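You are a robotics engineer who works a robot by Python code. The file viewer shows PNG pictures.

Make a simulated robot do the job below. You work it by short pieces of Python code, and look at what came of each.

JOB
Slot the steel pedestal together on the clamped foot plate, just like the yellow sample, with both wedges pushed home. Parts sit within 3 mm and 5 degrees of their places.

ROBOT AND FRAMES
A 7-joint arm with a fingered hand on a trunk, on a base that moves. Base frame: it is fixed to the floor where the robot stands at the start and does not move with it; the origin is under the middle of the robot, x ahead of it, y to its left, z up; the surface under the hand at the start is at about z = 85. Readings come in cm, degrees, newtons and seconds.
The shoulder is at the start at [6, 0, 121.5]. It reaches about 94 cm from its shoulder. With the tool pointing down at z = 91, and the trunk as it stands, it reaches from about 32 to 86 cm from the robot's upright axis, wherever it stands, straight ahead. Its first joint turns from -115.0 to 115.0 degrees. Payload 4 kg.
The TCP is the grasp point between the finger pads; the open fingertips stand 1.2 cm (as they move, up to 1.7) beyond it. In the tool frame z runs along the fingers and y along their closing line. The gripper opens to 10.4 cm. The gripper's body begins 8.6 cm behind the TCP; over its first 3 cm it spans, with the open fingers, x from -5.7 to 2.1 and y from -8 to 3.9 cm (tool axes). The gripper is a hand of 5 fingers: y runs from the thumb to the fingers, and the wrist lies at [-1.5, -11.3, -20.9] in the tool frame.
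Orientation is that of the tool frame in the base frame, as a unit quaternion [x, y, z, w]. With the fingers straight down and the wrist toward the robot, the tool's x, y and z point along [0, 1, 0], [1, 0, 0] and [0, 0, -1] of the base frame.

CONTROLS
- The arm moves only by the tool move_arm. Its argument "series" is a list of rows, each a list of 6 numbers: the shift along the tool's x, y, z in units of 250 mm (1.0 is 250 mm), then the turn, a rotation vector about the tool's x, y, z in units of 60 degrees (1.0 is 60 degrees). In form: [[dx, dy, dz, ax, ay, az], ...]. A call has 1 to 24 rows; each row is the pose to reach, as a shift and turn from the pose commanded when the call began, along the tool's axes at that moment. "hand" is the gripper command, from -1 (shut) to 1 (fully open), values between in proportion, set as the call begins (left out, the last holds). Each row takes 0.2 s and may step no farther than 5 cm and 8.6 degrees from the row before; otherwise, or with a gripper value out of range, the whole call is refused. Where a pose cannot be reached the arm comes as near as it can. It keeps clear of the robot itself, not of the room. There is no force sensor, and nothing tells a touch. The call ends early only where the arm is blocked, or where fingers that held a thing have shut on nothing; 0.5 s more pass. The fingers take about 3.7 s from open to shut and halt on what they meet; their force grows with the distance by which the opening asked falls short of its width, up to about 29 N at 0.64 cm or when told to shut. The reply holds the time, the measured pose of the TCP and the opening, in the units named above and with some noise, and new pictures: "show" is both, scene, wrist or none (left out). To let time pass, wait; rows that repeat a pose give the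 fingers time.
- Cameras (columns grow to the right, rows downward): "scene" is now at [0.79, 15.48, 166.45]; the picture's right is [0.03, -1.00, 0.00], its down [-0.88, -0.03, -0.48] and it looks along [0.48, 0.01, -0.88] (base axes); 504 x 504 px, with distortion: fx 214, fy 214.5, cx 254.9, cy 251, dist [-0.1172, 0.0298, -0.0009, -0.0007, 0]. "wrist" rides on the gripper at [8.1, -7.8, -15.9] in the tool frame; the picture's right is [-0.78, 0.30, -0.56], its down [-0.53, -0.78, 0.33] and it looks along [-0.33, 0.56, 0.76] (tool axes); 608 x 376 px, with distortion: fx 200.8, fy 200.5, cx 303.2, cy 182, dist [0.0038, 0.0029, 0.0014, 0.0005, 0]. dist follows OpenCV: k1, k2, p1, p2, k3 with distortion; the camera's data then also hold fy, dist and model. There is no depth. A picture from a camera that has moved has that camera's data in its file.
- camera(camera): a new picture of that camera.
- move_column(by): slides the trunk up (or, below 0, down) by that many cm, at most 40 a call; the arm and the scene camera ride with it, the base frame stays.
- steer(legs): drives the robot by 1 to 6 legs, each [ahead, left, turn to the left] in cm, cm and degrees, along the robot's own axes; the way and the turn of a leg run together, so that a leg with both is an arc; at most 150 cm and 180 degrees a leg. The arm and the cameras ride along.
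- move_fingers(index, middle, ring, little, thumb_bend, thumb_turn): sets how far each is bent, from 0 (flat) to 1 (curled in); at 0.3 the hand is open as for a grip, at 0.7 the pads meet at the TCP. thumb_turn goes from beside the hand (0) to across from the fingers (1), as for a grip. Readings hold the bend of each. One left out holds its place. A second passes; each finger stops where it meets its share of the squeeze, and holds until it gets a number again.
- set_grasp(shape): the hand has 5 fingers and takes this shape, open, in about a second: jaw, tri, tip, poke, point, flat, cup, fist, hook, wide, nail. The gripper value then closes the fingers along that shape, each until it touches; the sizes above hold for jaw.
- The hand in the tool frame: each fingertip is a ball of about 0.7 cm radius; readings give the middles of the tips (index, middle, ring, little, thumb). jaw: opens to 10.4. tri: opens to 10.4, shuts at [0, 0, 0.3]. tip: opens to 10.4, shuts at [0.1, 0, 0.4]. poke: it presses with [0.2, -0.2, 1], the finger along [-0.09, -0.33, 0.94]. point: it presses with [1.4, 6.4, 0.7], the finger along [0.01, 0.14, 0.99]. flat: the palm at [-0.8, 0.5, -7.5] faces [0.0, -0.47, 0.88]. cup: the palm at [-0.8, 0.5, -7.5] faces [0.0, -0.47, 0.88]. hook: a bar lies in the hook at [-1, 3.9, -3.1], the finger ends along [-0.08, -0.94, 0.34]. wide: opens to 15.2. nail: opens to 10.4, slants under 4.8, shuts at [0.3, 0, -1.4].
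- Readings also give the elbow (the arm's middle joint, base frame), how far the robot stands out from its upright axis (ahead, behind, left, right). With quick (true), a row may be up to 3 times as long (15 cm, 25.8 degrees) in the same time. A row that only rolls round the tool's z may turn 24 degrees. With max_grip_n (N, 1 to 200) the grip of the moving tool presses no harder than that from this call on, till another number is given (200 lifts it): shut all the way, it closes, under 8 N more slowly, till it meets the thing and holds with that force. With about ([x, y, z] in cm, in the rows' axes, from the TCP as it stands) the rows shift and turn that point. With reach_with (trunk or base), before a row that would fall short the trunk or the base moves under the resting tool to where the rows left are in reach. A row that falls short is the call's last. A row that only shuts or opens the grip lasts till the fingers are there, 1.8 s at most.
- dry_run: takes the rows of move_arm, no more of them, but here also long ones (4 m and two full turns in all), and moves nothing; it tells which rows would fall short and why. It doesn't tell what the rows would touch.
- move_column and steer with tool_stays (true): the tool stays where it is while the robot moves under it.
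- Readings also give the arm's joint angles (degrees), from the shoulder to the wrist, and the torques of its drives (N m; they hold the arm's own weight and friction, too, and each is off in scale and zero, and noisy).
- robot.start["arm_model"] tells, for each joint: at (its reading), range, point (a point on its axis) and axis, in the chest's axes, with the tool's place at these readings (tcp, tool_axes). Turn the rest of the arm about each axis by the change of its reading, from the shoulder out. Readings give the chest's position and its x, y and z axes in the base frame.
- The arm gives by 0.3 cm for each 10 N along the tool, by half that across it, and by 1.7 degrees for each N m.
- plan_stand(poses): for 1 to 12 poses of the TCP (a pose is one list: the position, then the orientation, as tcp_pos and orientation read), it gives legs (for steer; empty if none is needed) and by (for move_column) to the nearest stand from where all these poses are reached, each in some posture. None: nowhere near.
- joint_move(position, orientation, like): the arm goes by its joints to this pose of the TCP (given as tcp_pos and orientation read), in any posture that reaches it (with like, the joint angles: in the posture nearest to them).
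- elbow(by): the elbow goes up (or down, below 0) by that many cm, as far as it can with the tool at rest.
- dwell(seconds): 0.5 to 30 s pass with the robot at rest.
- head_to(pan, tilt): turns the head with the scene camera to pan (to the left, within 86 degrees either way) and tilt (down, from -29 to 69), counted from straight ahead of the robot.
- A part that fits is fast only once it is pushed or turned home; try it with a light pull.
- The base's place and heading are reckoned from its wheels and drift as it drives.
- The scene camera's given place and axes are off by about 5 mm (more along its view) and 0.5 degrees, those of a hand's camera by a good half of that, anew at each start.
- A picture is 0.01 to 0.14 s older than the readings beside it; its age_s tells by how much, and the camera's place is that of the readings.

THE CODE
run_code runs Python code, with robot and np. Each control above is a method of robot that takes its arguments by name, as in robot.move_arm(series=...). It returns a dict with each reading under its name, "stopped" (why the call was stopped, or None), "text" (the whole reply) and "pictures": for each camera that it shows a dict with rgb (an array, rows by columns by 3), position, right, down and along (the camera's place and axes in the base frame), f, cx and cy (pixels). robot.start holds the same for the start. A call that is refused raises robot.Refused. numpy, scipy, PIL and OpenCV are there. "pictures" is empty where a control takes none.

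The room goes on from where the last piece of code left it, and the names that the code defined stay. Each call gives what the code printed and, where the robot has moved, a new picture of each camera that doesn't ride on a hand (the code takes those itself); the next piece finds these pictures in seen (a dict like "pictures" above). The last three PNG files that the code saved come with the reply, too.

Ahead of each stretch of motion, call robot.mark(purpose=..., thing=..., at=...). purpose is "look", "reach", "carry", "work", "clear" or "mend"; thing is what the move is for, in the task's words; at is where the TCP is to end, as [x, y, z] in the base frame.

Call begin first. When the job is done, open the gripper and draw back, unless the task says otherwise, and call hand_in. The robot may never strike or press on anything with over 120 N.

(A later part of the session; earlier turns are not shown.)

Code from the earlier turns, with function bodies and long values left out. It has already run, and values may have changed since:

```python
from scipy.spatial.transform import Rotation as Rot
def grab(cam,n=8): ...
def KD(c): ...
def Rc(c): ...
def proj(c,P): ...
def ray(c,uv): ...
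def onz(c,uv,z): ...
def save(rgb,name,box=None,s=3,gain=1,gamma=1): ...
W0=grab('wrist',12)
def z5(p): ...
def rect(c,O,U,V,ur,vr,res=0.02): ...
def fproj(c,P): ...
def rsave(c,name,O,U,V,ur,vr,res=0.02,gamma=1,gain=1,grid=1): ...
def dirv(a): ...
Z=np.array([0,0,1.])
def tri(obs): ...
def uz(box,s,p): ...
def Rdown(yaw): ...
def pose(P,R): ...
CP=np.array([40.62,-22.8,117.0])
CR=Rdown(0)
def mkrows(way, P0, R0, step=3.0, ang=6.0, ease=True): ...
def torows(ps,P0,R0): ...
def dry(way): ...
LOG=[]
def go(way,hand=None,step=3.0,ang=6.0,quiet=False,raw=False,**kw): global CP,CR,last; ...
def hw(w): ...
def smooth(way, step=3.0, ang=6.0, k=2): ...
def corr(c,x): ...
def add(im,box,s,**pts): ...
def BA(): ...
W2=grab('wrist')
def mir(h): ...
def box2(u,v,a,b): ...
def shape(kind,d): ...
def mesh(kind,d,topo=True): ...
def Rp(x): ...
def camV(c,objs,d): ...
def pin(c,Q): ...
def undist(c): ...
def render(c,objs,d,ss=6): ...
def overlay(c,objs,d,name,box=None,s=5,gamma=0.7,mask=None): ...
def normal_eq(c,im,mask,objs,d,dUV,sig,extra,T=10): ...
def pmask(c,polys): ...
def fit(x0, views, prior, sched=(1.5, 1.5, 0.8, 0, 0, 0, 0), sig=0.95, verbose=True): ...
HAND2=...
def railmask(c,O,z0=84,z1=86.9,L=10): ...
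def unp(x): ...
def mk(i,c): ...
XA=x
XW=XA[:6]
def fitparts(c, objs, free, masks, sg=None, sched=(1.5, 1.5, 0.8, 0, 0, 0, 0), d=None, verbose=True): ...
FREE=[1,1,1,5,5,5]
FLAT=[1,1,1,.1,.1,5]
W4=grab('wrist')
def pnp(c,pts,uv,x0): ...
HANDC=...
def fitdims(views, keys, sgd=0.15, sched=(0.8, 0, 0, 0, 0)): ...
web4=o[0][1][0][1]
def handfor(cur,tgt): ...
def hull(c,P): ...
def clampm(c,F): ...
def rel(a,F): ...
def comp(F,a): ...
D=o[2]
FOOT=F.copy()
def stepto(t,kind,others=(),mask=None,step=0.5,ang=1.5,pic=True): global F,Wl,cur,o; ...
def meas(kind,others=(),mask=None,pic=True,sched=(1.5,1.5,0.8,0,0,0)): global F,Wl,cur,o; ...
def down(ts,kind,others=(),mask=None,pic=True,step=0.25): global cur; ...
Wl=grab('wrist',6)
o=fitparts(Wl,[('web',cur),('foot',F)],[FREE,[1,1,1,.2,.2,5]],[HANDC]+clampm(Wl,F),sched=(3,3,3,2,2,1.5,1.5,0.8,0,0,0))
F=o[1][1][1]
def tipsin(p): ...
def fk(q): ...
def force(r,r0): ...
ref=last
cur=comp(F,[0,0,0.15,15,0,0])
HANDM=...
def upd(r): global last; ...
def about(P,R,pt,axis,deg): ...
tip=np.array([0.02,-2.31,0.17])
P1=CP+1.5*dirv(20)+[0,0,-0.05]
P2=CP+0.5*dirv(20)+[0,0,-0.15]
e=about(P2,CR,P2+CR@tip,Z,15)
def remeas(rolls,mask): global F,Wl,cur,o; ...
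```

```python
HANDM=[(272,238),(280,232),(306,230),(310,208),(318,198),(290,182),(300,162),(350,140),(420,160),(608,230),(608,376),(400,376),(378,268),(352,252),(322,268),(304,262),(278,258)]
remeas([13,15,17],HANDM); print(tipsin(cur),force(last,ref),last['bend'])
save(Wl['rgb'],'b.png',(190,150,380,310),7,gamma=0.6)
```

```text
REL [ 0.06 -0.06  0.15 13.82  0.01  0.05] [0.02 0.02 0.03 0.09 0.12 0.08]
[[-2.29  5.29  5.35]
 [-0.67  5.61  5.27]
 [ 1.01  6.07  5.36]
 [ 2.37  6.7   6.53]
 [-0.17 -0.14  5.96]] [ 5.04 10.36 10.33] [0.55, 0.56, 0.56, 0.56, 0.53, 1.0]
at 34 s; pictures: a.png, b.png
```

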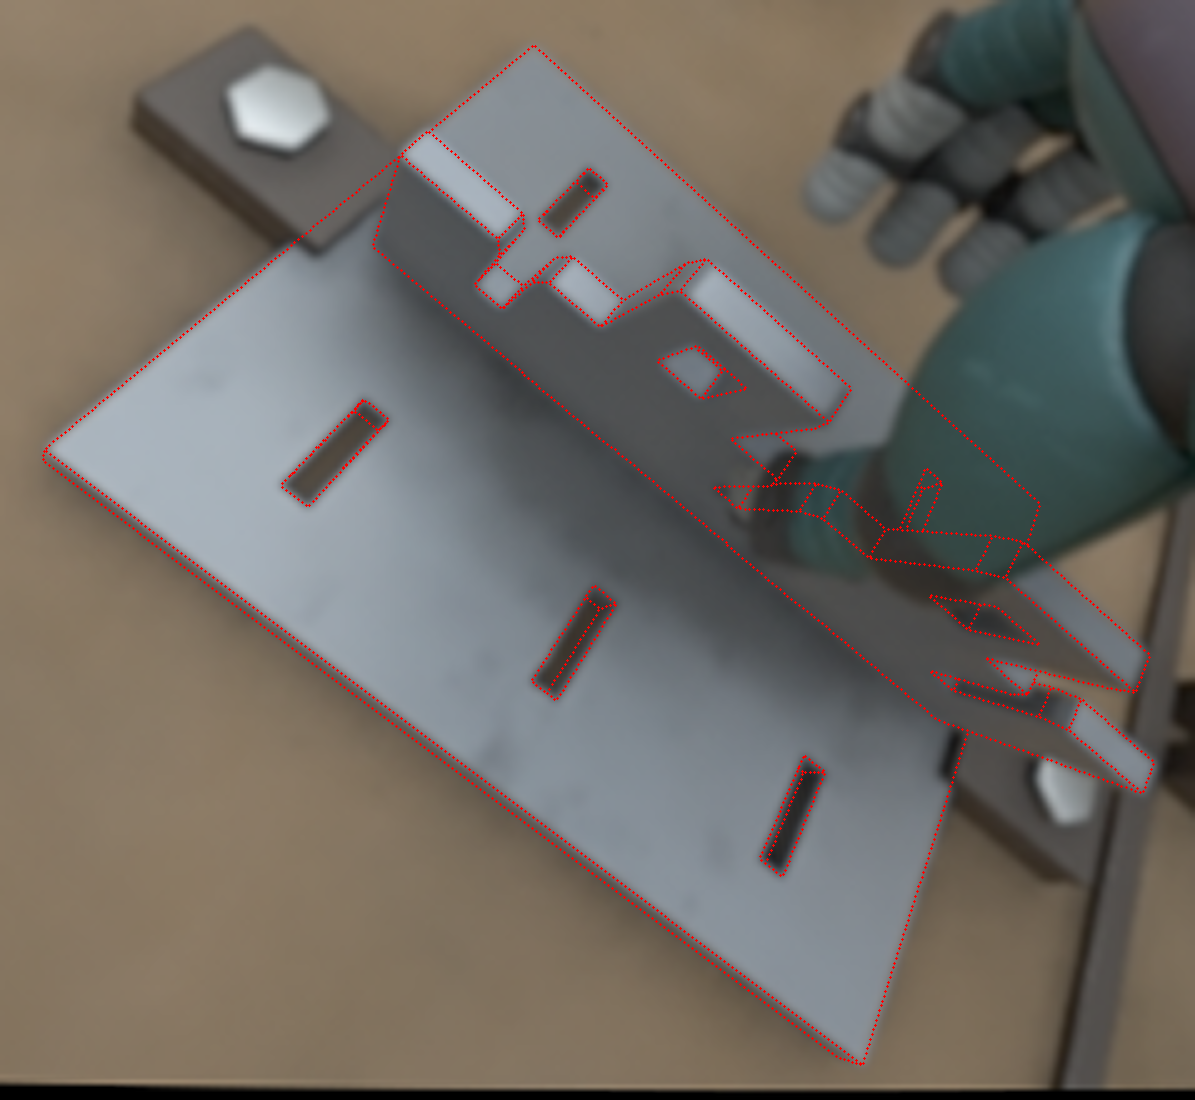

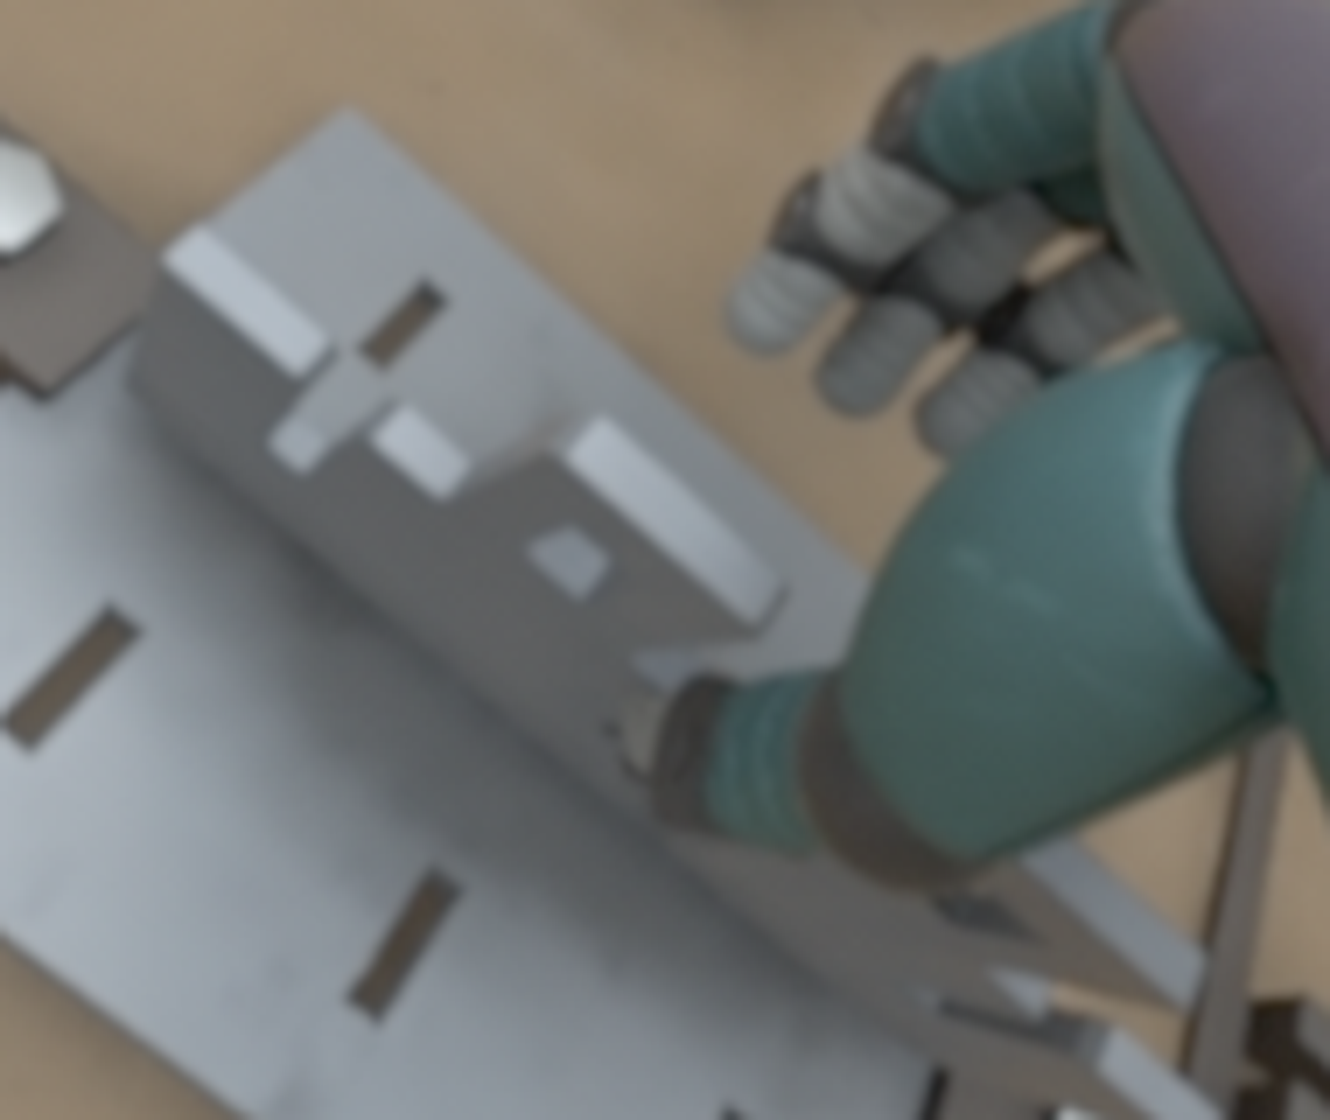

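```python
tip=np.array([-0.1,-2.8,0.25])
P2=CP+0.15*dirv(20)+[0,0,0.05]
go([about(P2,CR,P2+CR@tip,Z,-20)],step=0.4,ang=3)
remeas([4,7,10,13,16],HANDM); print(tipsin(cur),force(last,ref),last['bend'])
```

```text
t 35.6 cmd [39.18 16.83 92.09] err [-0.19  0.11  0.15] rot [0.3  0.16 0.12] w 3.88
  q [38.6, 87.7, 63.7, 137.9, 24.5, -71.0, -77.6] tau [0.68, -12.24, 5.05, 2.25, -0.43, 0.05, 0.04]
  tips [[0.56, 2.59, 0.4], [-1.09, 2.53, 0.35], [-2.82, 2.58, 0.11], [-4.19, 2.76, -1.2], [-0.23, -2.88, 0.29]] chest [0.14, -0.05, 121.64]
REL [-0.03 -0.01  0.02 12.83  0.72  0.3 ] [0.02 0.03 0.06 0.1  0.24 0.12]
[[-0.46  5.29  5.36]
 [ 1.18  5.13  5.38]
 [ 2.92  5.08  5.57]
 [ 4.34  5.3   6.82]
 [-0.03 -0.18  6.01]] [1.85 1.16 7.08] [0.55, 0.56, 0.56, 0.56, 0.55, 1.0]
at 36 s; pictures: scene, a.png
```

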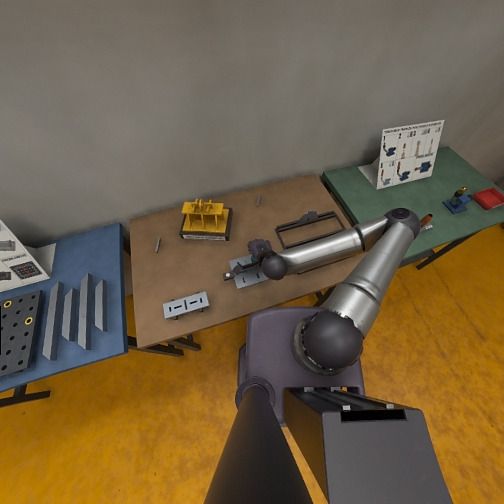

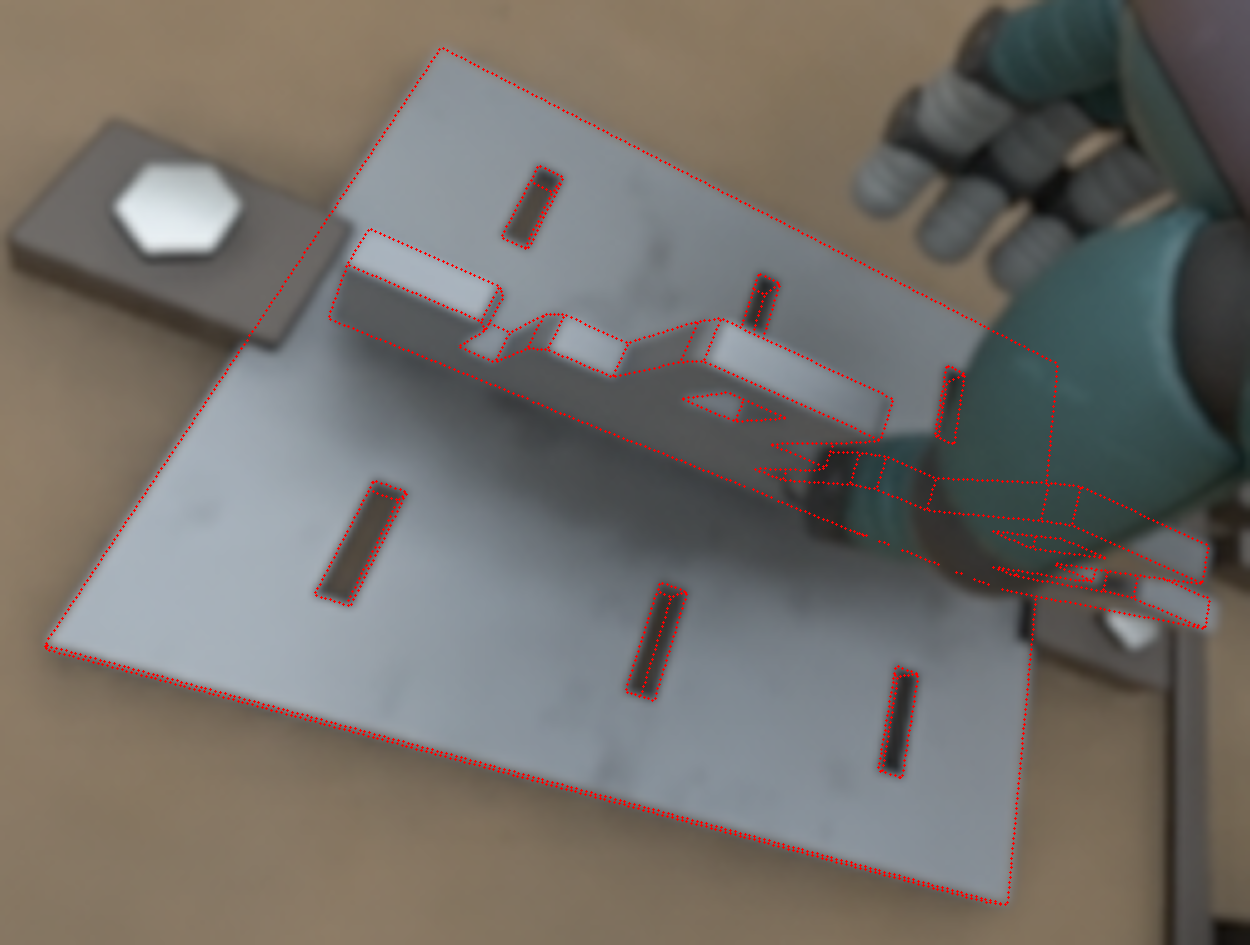

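```python
tip=np.array([-0.2,-2.88,0.29])
P2=CP-0.5*dirv(20)
go([(P2,CR),about(P2,CR,P2+CR@tip,Z,22)],step=0.3,ang=3)
remeas([7,10,13,16],HANDM); print(tipsin(cur),force(last,ref),last['bend'])
```

```text
t 38.1 cmd [38.15 17.58 92.09] err [0.   0.33 0.06] rot [-1.32 -0.38 -1.27] w 3.53
  q [42.4, 80.1, 60.8, 136.9, 24.2, -48.2, -91.0] tau [1.67, -13.49, 3.36, 1.98, 0.02, -0.04, -0.23]
  tips [[0.56, 2.59, 0.4], [-1.09, 2.53, 0.35], [-2.82, 2.58, 0.11], [-4.19, 2.76, -1.2], [-0.2, -2.71, 0.33]] chest [0.14, 0.16, 121.56]
REL [ 0.04 -0.07  0.17 14.56  0.51  0.2 ] [0.01 0.01 0.03 0.09 0.1  0.07]
[[-2.6   4.7   5.08]
 [-1.01  5.12  4.99]
 [ 0.64  5.7   5.07]
 [ 1.96  6.45  6.21]
 [-0.32 -0.09  5.77]] [ 3.17  3.21 10.83] [0.55, 0.56, 0.56, 0.56, 0.58, 1.0]
at 38 s; pictures: scene, a.png
```

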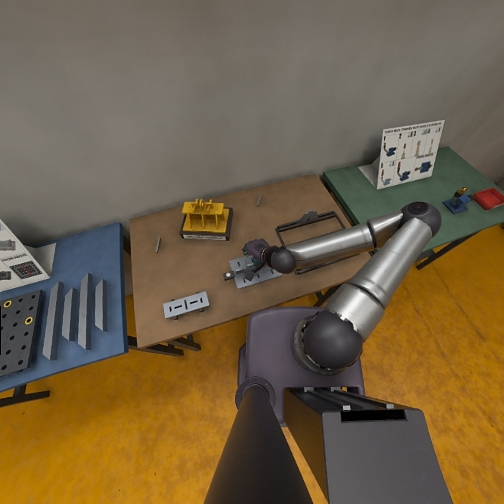

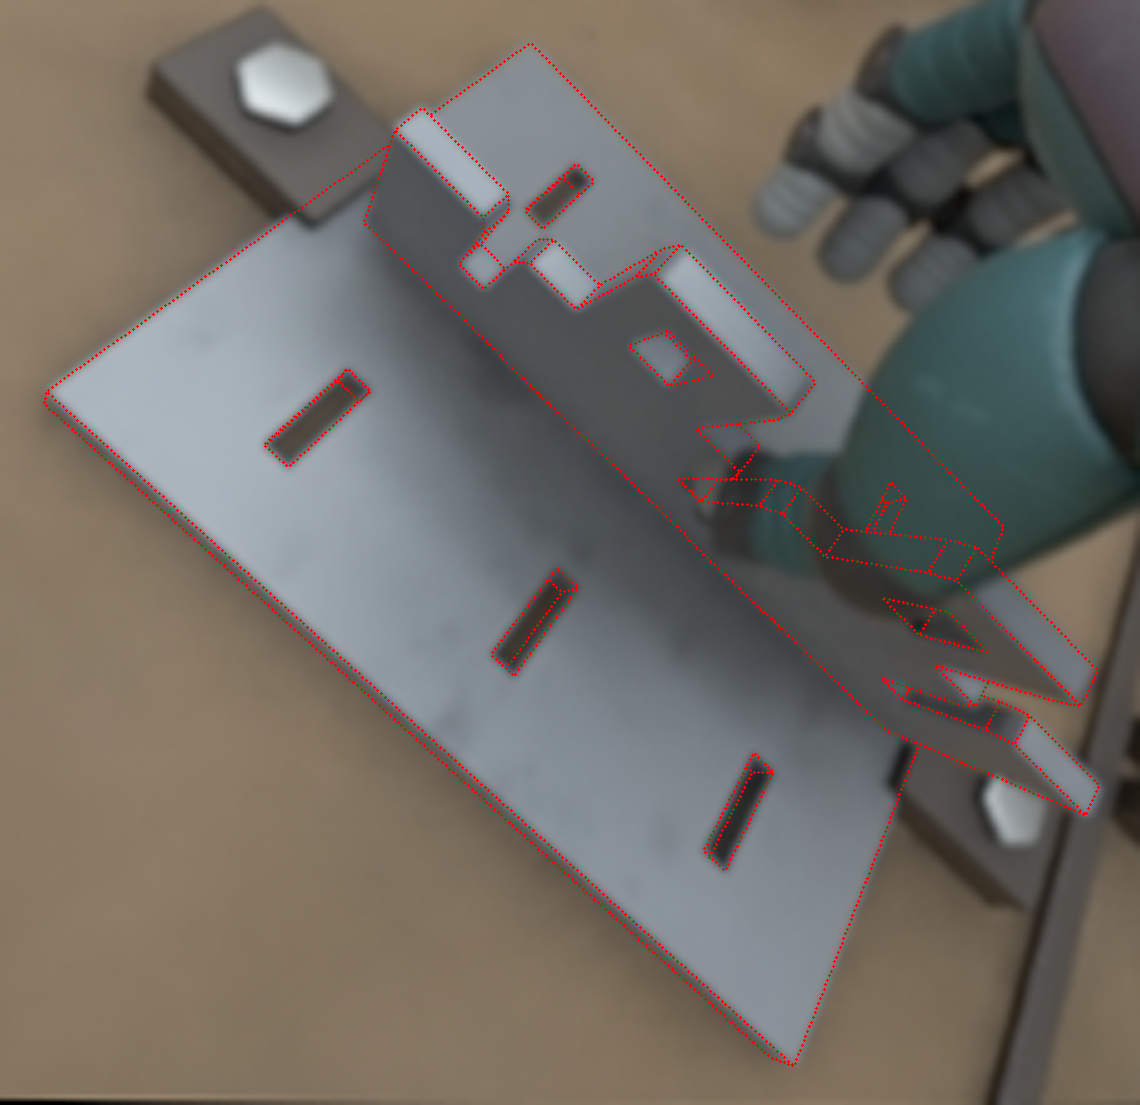

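```python
tip=np.array([-0.2,-2.8,0.3])
Bc=CP+CR@tip; bl=Rp(FOOT).T@(Bc-FOOT[:3]); print(bl)
def swing(u,v,z,deg):
    B=Rp(FOOT)@np.array([u,v,z])+FOOT[:3]; P2=B-CR@tip
    go([(P2,CR),about(P2,CR,B,Z,deg)],step=0.4,ang=4)
    remeas([4,7,10,13,16],HANDM); f=force(last,ref); print(tipsin(cur)[4],Rp(FOOT).T@f,last['bend'])
swing(-0.65,bl[1]+0.25,bl[2]+0.05,-30)
```

```text
[ 0.31 -1.87  5.77]
t 40.9 cmd [38.71 17.3  92.14] err [ 0.02 -0.52  0.26] rot [-0.1   0.33  1.07] w 3.47
  q [35.0, 90.1, 64.9, 138.0, 26.1, -80.4, -72.4] tau [-3.99, -9.14, 7.37, 4.45, -1.38, 2.63, 0.92]
  tips [[0.56, 2.59, 0.4], [-1.09, 2.53, 0.35], [-2.82, 2.58, 0.11], [-4.19, 2.76, -1.2], [-0.13, -2.39, 0.29]] chest [0.11, -0.06, 121.65]
REL [-0.15 -0.04  0.19 11.14 -0.42 -0.05] [0.02 0.03 0.07 0.1  0.24 0.13]
[-0.08 -0.22  6.05] [11.48 -0.77  6.22] [0.55, 0.56, 0.56, 0.56, 0.57, 1.0]
at 41 s; pictures: scene, a.png
```

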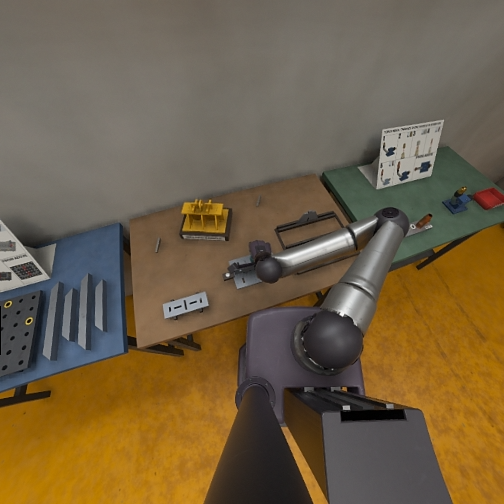

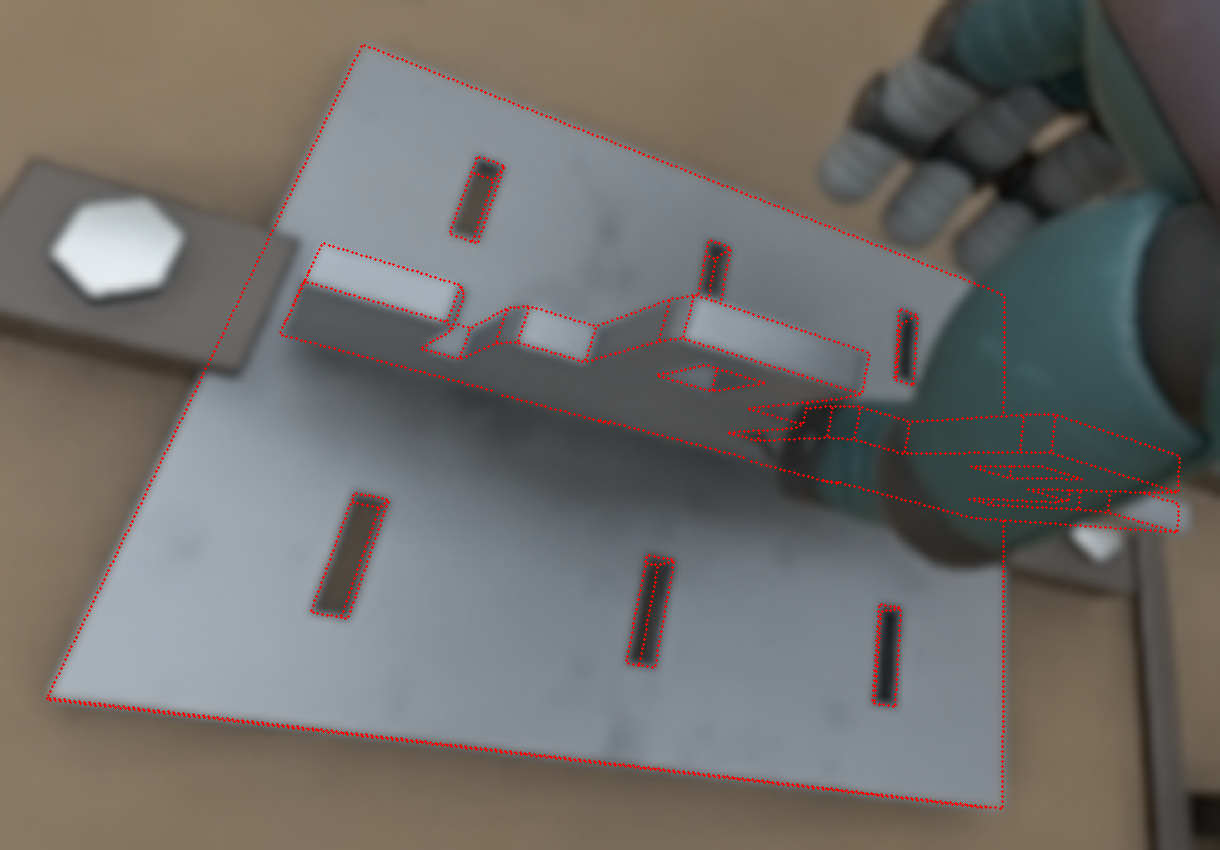

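```python
tip=np.array([-0.15,-2.6,0.3])
swing(0.8,-1.8,5.9,30)
```

```text
t 43.9 cmd [38.26 16.98 92.2 ] err [0.   0.17 0.29] rot [-0.67 -0.1  -0.77] w 3.86
  q [44.5, 79.4, 61.1, 137.3, 24.4, -46.0, -92.1] tau [1.86, -12.97, 3.24, -0.49, -0.61, -0.52, -0.28]
  tips [[0.56, 2.59, 0.4], [-1.09, 2.53, 0.35], [-2.82, 2.58, 0.11], [-4.19, 2.76, -1.2], [-0.01, -2.89, 0.32]] chest [0.04, 0.03, 121.49]
REL [ 0.05 -0.12 -0.28  8.34  0.55  0.12] [0.1  0.09 0.17 0.7  0.65 0.46]
[ 0.33 -1.15  6.65] [-1.3  -1.89 14.82] [0.55, 0.56, 0.56, 0.56, 0.56, 1.0]
at 44 s; pictures: scene, a.png
```

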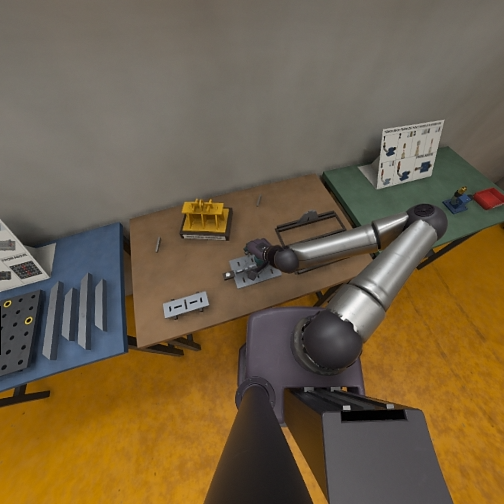

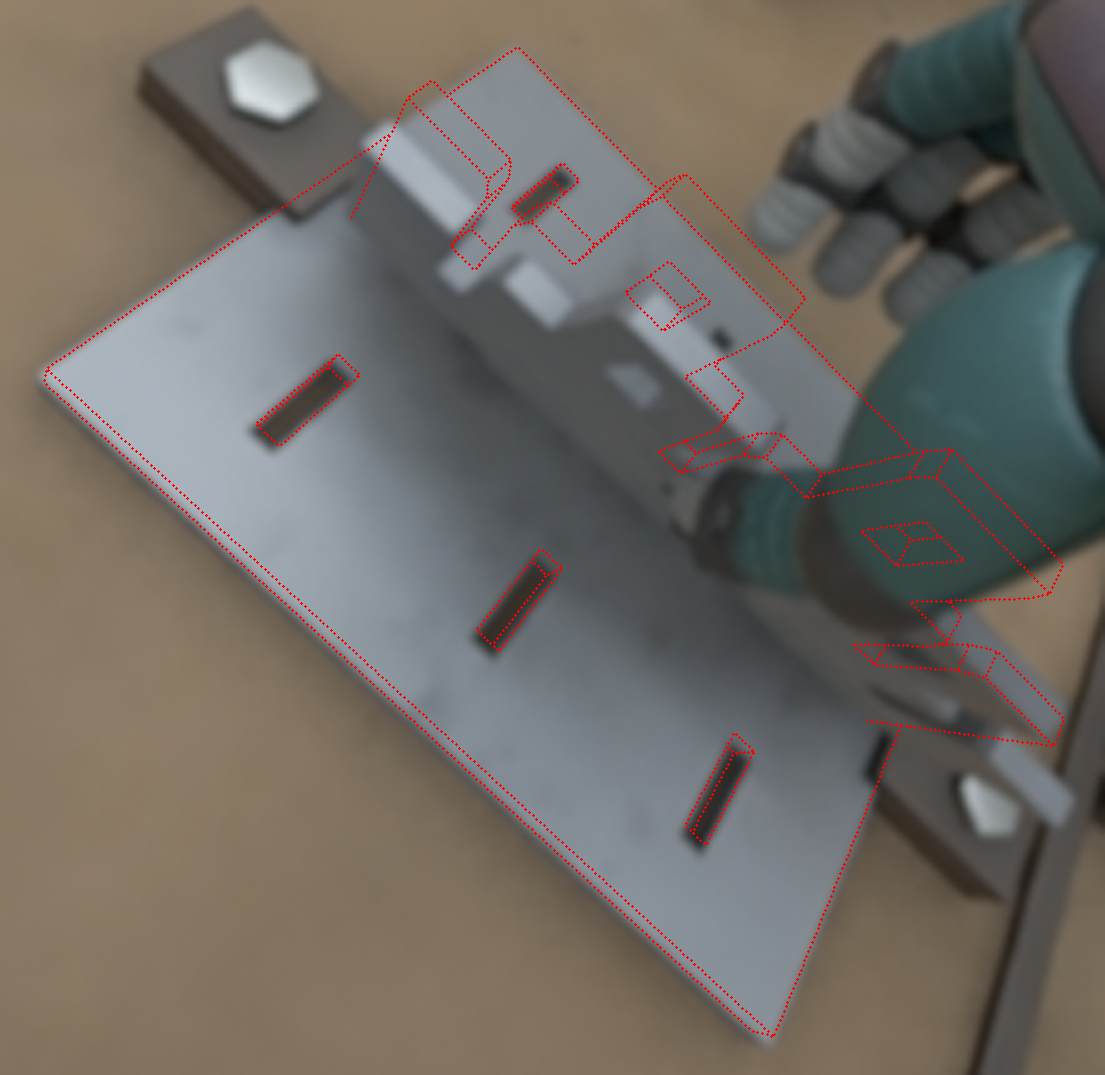

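```python
def remeas(rolls,mask):
    global cur,F,Wl,o
    Wl=grab('wrist',6); best=None; F=FOOT.copy()
    wm=hull(Wl,np.array([(u,v,z) for u in(-9,9) for v,z in((-.6,0),(.6,0),(-4.5,11),(1.5,11))])@Rp(F).T+F[:3])
    F=fitparts(Wl,[('foot',F)],[[1,1,1,.2,.2,5]],[mask,wm]+clampm(Wl,F),sched=(2,2,1,0,0),verbose=False)[1][0][1]
    for ro in rolls:
        cc=corr(Wl,XW); x0=np.r_[comp(F,[0,0,0.1,ro,0,0]),F]; s=np.r_[.3,.3,.5,5,3,2,1,1,1,.2,.2,5]
        f=lambda x:(cc,[('web',x[:6]),('foot',x[6:])],D)
        x,sd=fit(x0,[(Wl,[mask]+clampm(Wl,F),f)],lambda x:(x-x0)/s,sched=(2,2,1.5,0.8,0,0),sig=0.9,verbose=False)
        if best is None or sd[4]<best[1][4]: best=(x,sd)
    x=best[0]; o=f(x); cur,F=x[:6],x[6:]; print('REL',rel(cur,F),best[1][:6],F); overlay(*o,'a.png',s=5)
remeas([16,18,20,22],HANDM); print(tipsin(cur)[4])
save(Wl['rgb'],'b.png',(190,150,380,310),7,gamma=0.6)
```

```text
REL [ 0.21 -0.15  0.39 17.96  0.83  0.74] [0.05 0.06 0.12 0.18 0.54 0.34] [ 37.71  16.48  85.76  -0.1    0.   -69.9 ]
[0.1  0.03 5.96]
at 44 s; pictures: a.png, b.png
```

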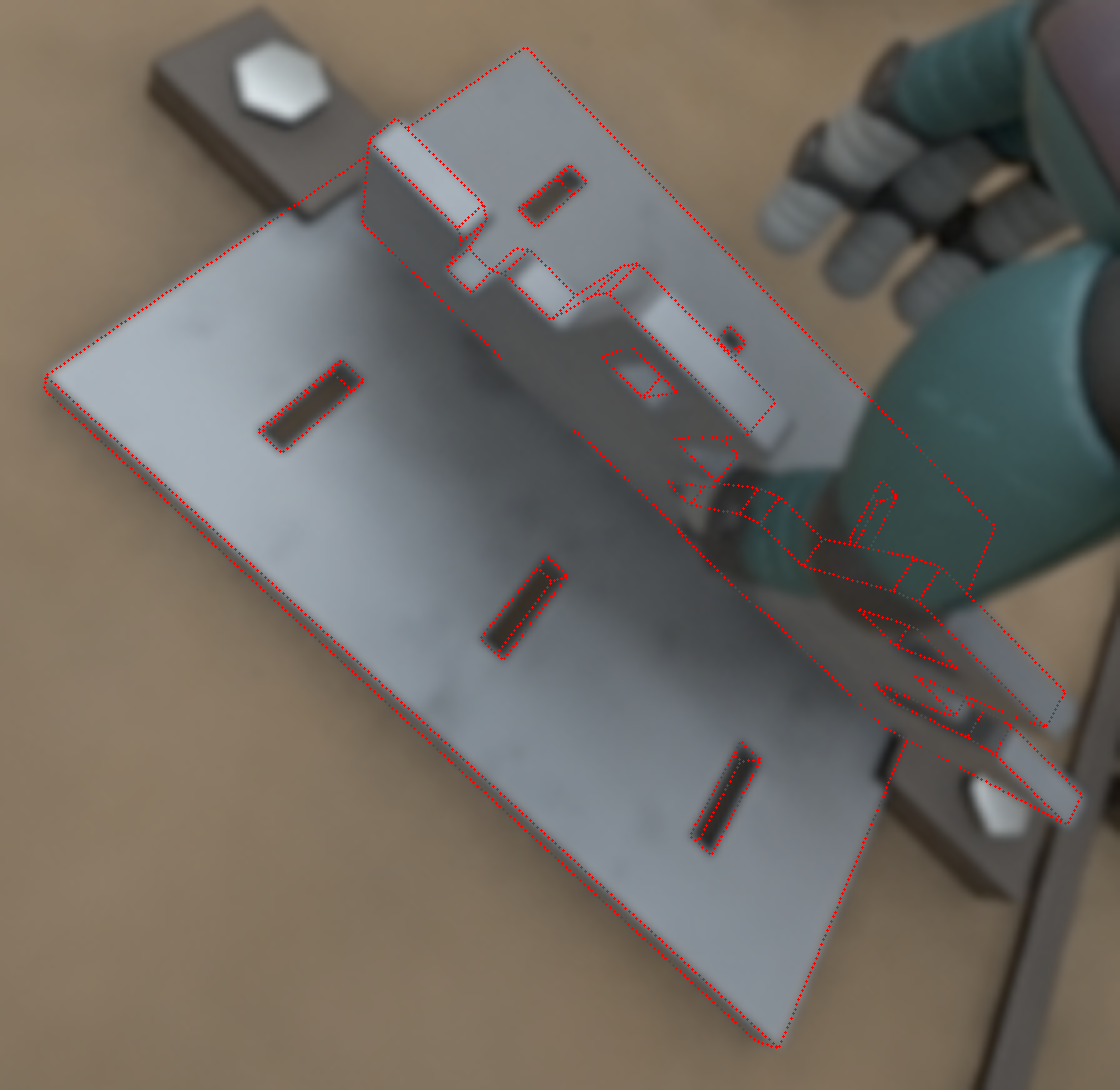

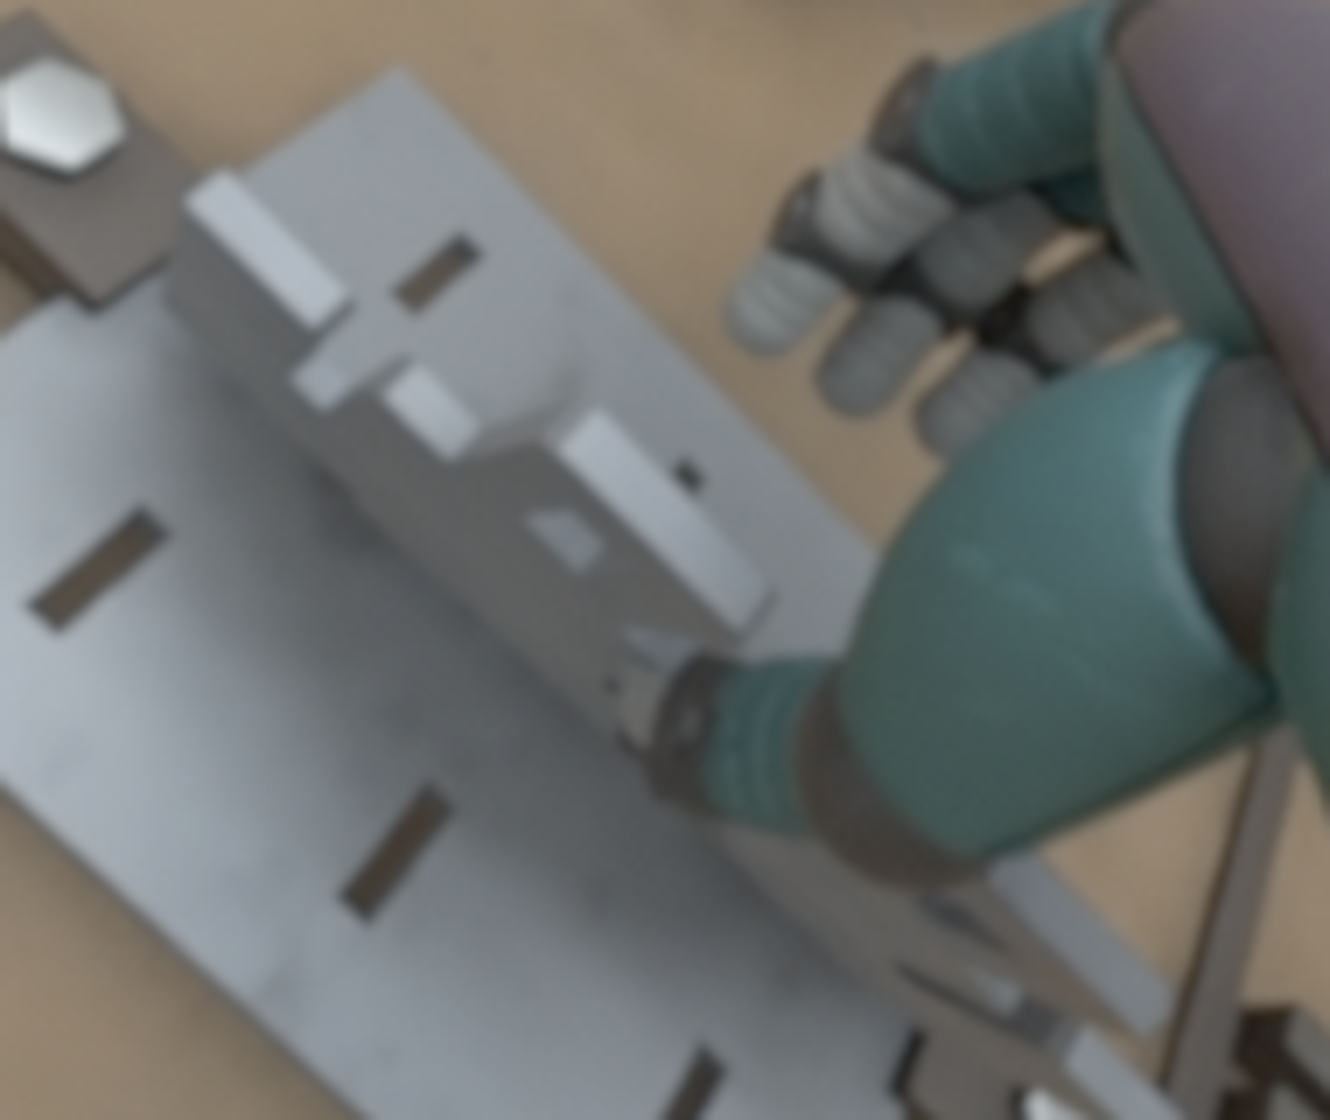

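```python
H=D['H']
p=pnp(Wl,[(-8.47,-.28,H),(-8.47,.28,H),(-6.52,-.28,H),(-4.3,-.28,H+3.81),(-4.3,.28,H+3.81),(-1.7,-.28,H+3.81),(4.3,-.28,H+3.81),(-4.41,-.28,H)],[uz((190,150),7,q) for q in [(184,203),(224,171),(311,332),(556,446),(600,408),(740,635),(1146,1038),(449,463)]],cur)
print(rel(p,F),tipsin(p)[4])
Pb,Rb=[(a,b) for a,b,r in LOG if r['time_s']==22.8][0]
Pb=Pb+[0,0,0.25]
go([(Pb,Rb)],step=0.3,ang=2.0,hand=-1,max_grip_n=15)
cur=comp(FOOT,[0,0,0.2,0,0,0]); F=FOOT.copy()
remeas([-3,0,3,6,10],HANDC); print(tipsin(cur),Rp(FOOT).T@force(last,ref),last['bend'])
```

```text
pnp [ 37.46  16.42  86.19  17.58   4.04 -67.37] 0.9817771123591115
[-0.03 -0.25  0.43 17.68  4.03  2.54] [-0.03  0.07  5.91]
t 46.2 cmd [38.29 16.87 91.94] err [-0.09 -0.12  0.05] rot [-0.21  0.81  0.38] w 0.35
  q [40.5, 86.1, 62.3, 138.8, 23.9, -65.4, -81.0] tau [-1.26, -11.66, 6.91, 1.15, -1.82, 0.42, 0.13]
  tips [[0.58, -0.22, 0.04], [-0.99, 0.27, 0.18], [-2.86, 0.05, 0.11], [-4.32, 0.43, -1.17], [-0.15, -1.18, 0.22]] chest [0.2, -0.01, 121.48]
REL [-0.04  0.02  0.02  5.94  0.1   0.08] [0.02 0.02 0.03 0.1  0.12 0.09] [ 37.78  16.55  85.68   0.03   0.07 -70.15]
[[-0.6   0.86  6.2 ]
 [ 0.95  1.4   5.98]
 [ 2.82  1.23  5.96]
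 [ 4.33  1.66  7.16]
 [ 0.15 -0.08  5.98]] [ 3.23 -3.98  6.37] [0.73, 0.72, 0.71, 0.71, 0.65, 1.0]
at 46 s; pictures: scene, a.png
```

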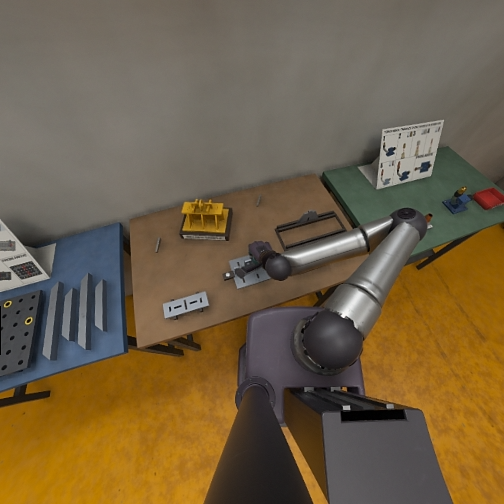

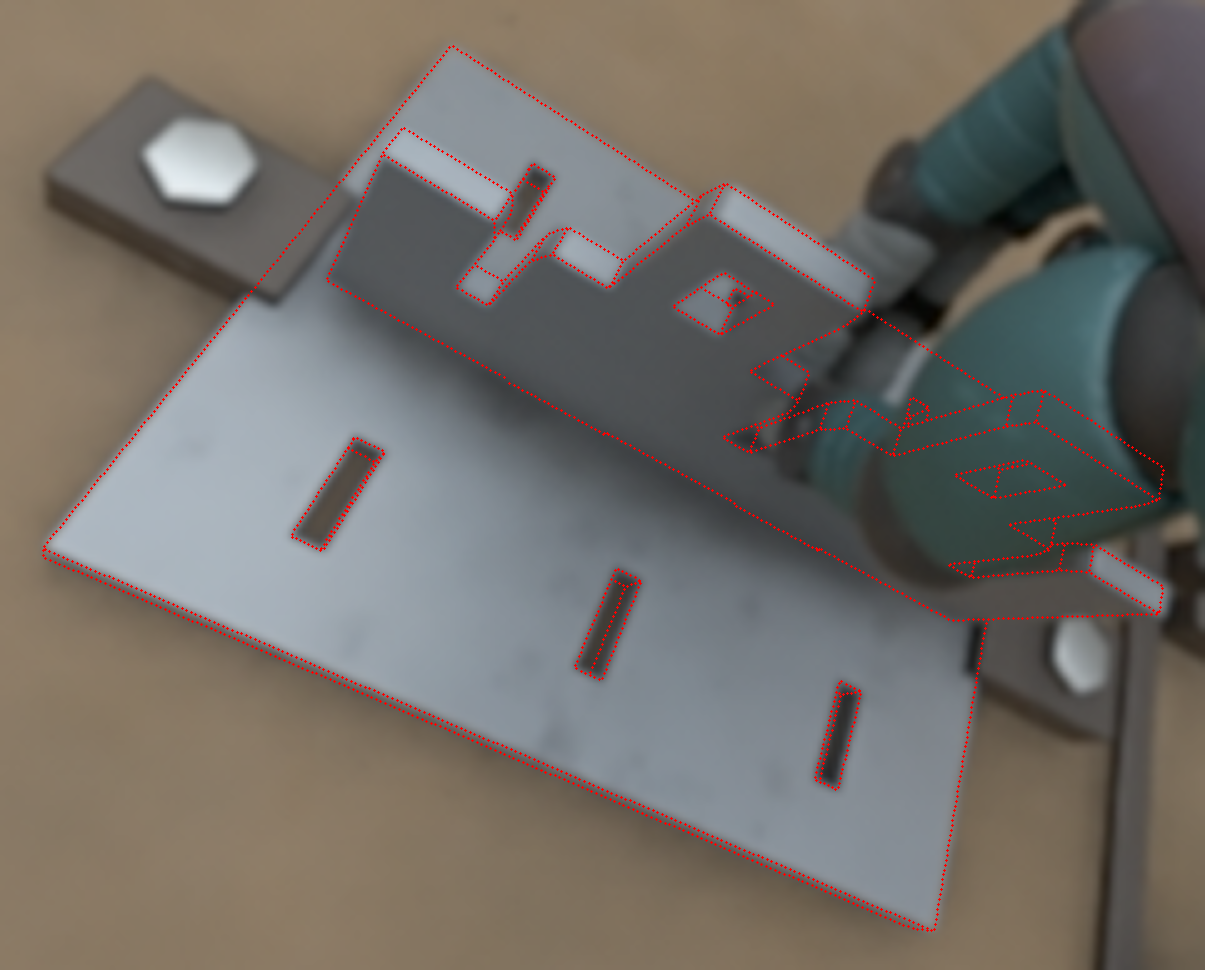

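```python
robot.mark(purpose='mend',thing='web plate back to the rack to free the thumb and grip anew',at=[52.8,-10.8,92.0])
P1=CP+0.45*dirv(20)
go([(P1+[0,0,0.2],CR),(P1+[0,0,1.4],CR)],step=0.35,max_grip_n=200)
cur=comp(F,[0,0,1.3,2,0,0]); meas('web',sched=(3,3,2,1.5,0.8,0,0)); print(tipsin(cur),Rp(FOOT).T@force(last,ref),last['bend'])
```

```text
t 47.9 cmd [38.72 17.03 93.34] err [ 0.17  0.09 -0.19] rot [-0.16  0.07  0.45] w 0.01
  q [40.5, 84.9, 64.9, 138.9, 26.2, -65.7, -81.8] tau [-0.16, -13.42, 8.59, 2.47, -1.79, 0.07, 0.22]
  tips [[0.54, -0.31, 0.17], [-1.0, -0.17, 0.21], [-2.7, 0.06, -0.02], [-4.2, 0.24, -1.28], [-0.09, -1.08, 0.25]] chest [0.13, 0.18, 121.48]
fit rms [2.58] last step/sd 3.08
web [38.627, 16.804, 86.742, 4.705, -1.725, -65.965] [0.03, 0.026, 0.057, 0.167, 0.197, 0.22]
foot [37.816, 16.526, 85.681, 0.051, 0.034, -70.05] [0.004, 0.004, 0.01, 0.113, 0.095, 0.032]
REL web [0.015, 0.859, 1.06, 4.652, -1.755, 4.087]
[[-0.55  0.61  6.22]
 [ 0.99  0.69  6.07]
 [ 2.71  0.85  6.19]
 [ 4.3   0.92  7.34]
 [ 0.04 -0.18  6.06]] [ 0.5   0.47 -1.31] [0.72, 0.72, 0.72, 0.72, 0.66, 1.0]
at 48 s; pictures: scene, a.png
```

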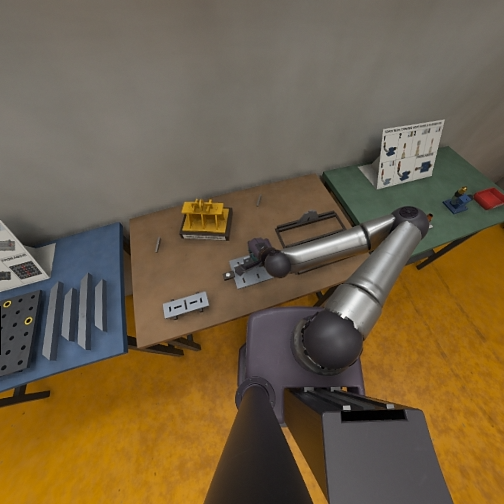

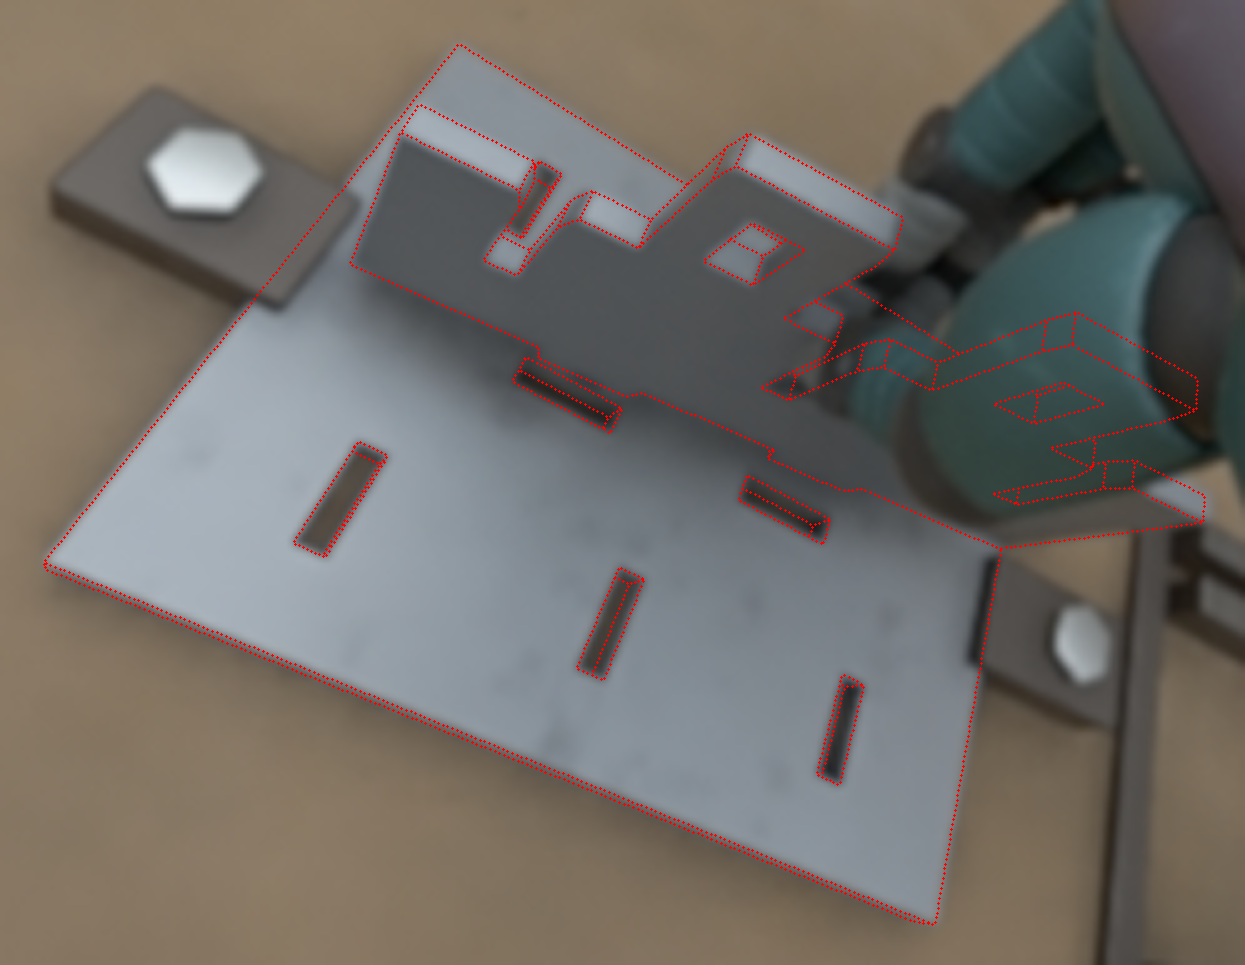

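```python
_shape=shape
def shape(kind,d):
    if kind=='rail': return [box2(0,s*(d['lg']+d['lw']/2),d['lL'],d['lw']/2)[::-1] for s in(-1,1)],(-d['lh'],0),'h'
    return _shape(kind,d)
D.update(lg=0.38,lw=1.0,lL=15.0,lh=1.4)
print(onz(corr(W2,XW),[uz((0,0),2.4,q) for q in [(312,394),(330,378),(347,360),(366,346),(880,683)]],86.4)@np.array([dirv(-70),dirv(20)]).T)
RAIL=np.r_[29.9*dirv(-70)+45.2*dirv(20)+[0,0,86.4],0,0,-70]
w0=np.r_[XA[24:26],85.68,0,0,-70.1]
oo=fitdims([(W2,[('rail',RAIL),('web',w0)],[FLAT,FREE],[HAND2]),(W0,[('rail',RAIL),('web',w0)],[[1,1,.1,.1,.1,2],FREE],[]),(W4,[('rail',RAIL),('web',web4)],[FLAT,FREE],[HANDC])],['lg','lw','lL','lh'],sched=(3,2,2,1,1,0,0,0))
overlay(*oo[0],'a.png',s=4);
```

```text
[[13.37 44.  ]
 [13.38 44.83]
 [13.33 45.75]
 [13.42 46.63]
 [43.64 44.63]]
fit rms [2.01 2.59 1.94] last step/sd 0.67
{'lg': (0.427, 0.004), 'lw': (0.914, 0.008), 'lL': (14.97, 0.089), 'lh': (1.835, 0.021)}
[[ 52.29 -11.57  86.71  -0.11   0.   -70.16]
 [ 52.15 -11.1   85.63   0.29   0.48 -69.82]
 [ 52.33 -11.25  86.39   0.05   0.   -70.11]
 [ 52.15 -11.1   85.59   0.07   0.25 -69.98]
 [ 52.16 -11.41  86.76   0.02   0.01 -70.16]
 [ 51.26 -11.28  89.65  -7.62  -0.33 -85.52]]
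[[0.06 0.08 0.13 0.09 0.1  0.05]
 [0.03 0.03 0.06 0.21 0.22 0.17]
 [0.06 0.12 0.1  0.1  0.1  0.06]
 [0.06 0.05 0.12 0.27 0.37 0.2 ]
 [0.06 0.07 0.15 0.09 0.1  0.04]
 [0.01 0.01 0.02 0.09 0.1  0.08]]
at 48 s; pictures: a.png
```

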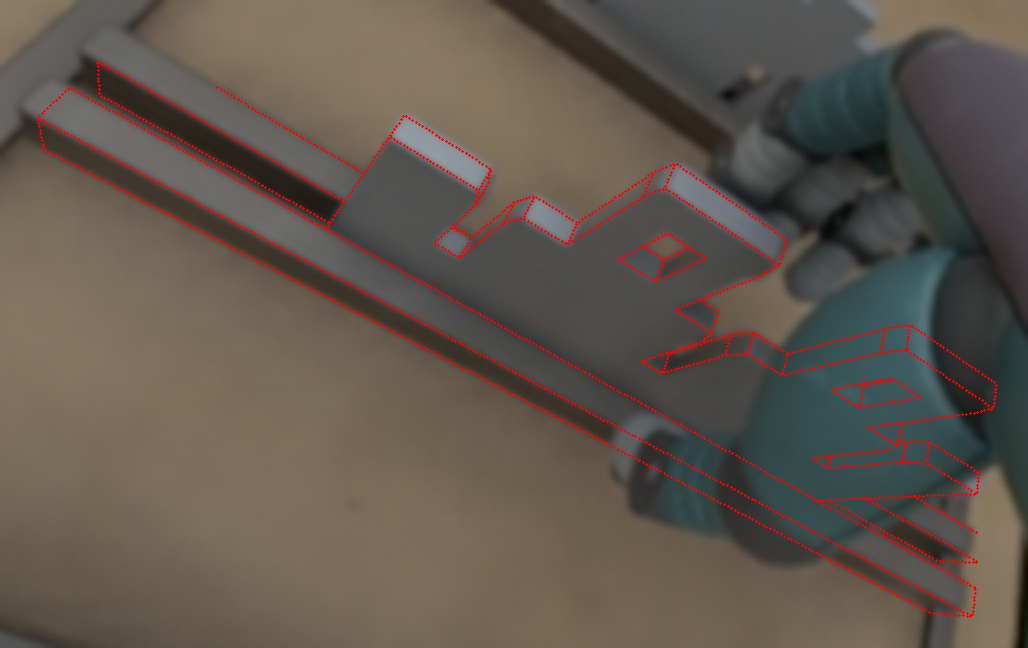

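```python
D.update(lg=0.427,lw=0.914,lL=15.05,lh=1.8)
RAIL=np.array([52.15,-11.1,86.7,0,0,-70.1])
up=cur.copy(); up[2]=89.3
tgt=comp(RAIL,[0,0,1.45,0,0,0])
go(smooth([handfor(cur,up),handfor(cur,comp(RAIL,[0,0,2.6,0,0,0])),handfor(cur,tgt)],step=2.0,ang=3,k=2),raw=True); cur=tgt
def measr(mask=None,sched=(3,2,1.5,0.8,0,0,0)):
    global cur,RL,Wl,o
    Wl=grab('wrist',6)
    o=fitparts(Wl,[('web',cur),('rail',RAIL)],[FREE,[.5,.5,.1,.1,.1,1]],[mask or HANDC],sched=sched); cur,RL=o[1][0][1],o[1][1][1]
    print('REL',rel(cur,RL),'thumb',tipsin(cur)[4]); overlay(*o,'a.png',s=4)
measr(); ref=last
```

```text
t 52.5 cmd [ 52.83 -10.89  94.72] err [0.21 0.09 0.  ] rot [-0.05  0.33  0.07] w 0.01
  q [55.6, 52.2, 37.4, 109.2, 58.0, 4.9, -109.3] tau [0.65, -17.32, 6.39, -4.48, -0.02, 0.83, 0.09]
  tips [[0.58, -0.22, 0.17], [-1.04, -0.06, 0.22], [-2.77, 0.09, 0.16], [-4.32, 0.2, -1.26], [-0.09, -1.08, 0.25]] chest [0.27, -0.04, 121.47]
fit rms [1.78] last step/sd 0.38
web [52.245, -11.165, 88.479, 0.067, -0.616, -69.865] [0.014, 0.015, 0.044, 0.074, 0.131, 0.071]
rail [52.21, -11.348, 86.847, -0.07, -0.008, -70.127] [0.021, 0.057, 0.053, 0.088, 0.097, 0.03]
REL [-0.16  0.09  1.63  0.14 -0.61  0.26] thumb [ 0.01 -0.19  5.95]
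at 52 s; pictures: scene, a.png
```

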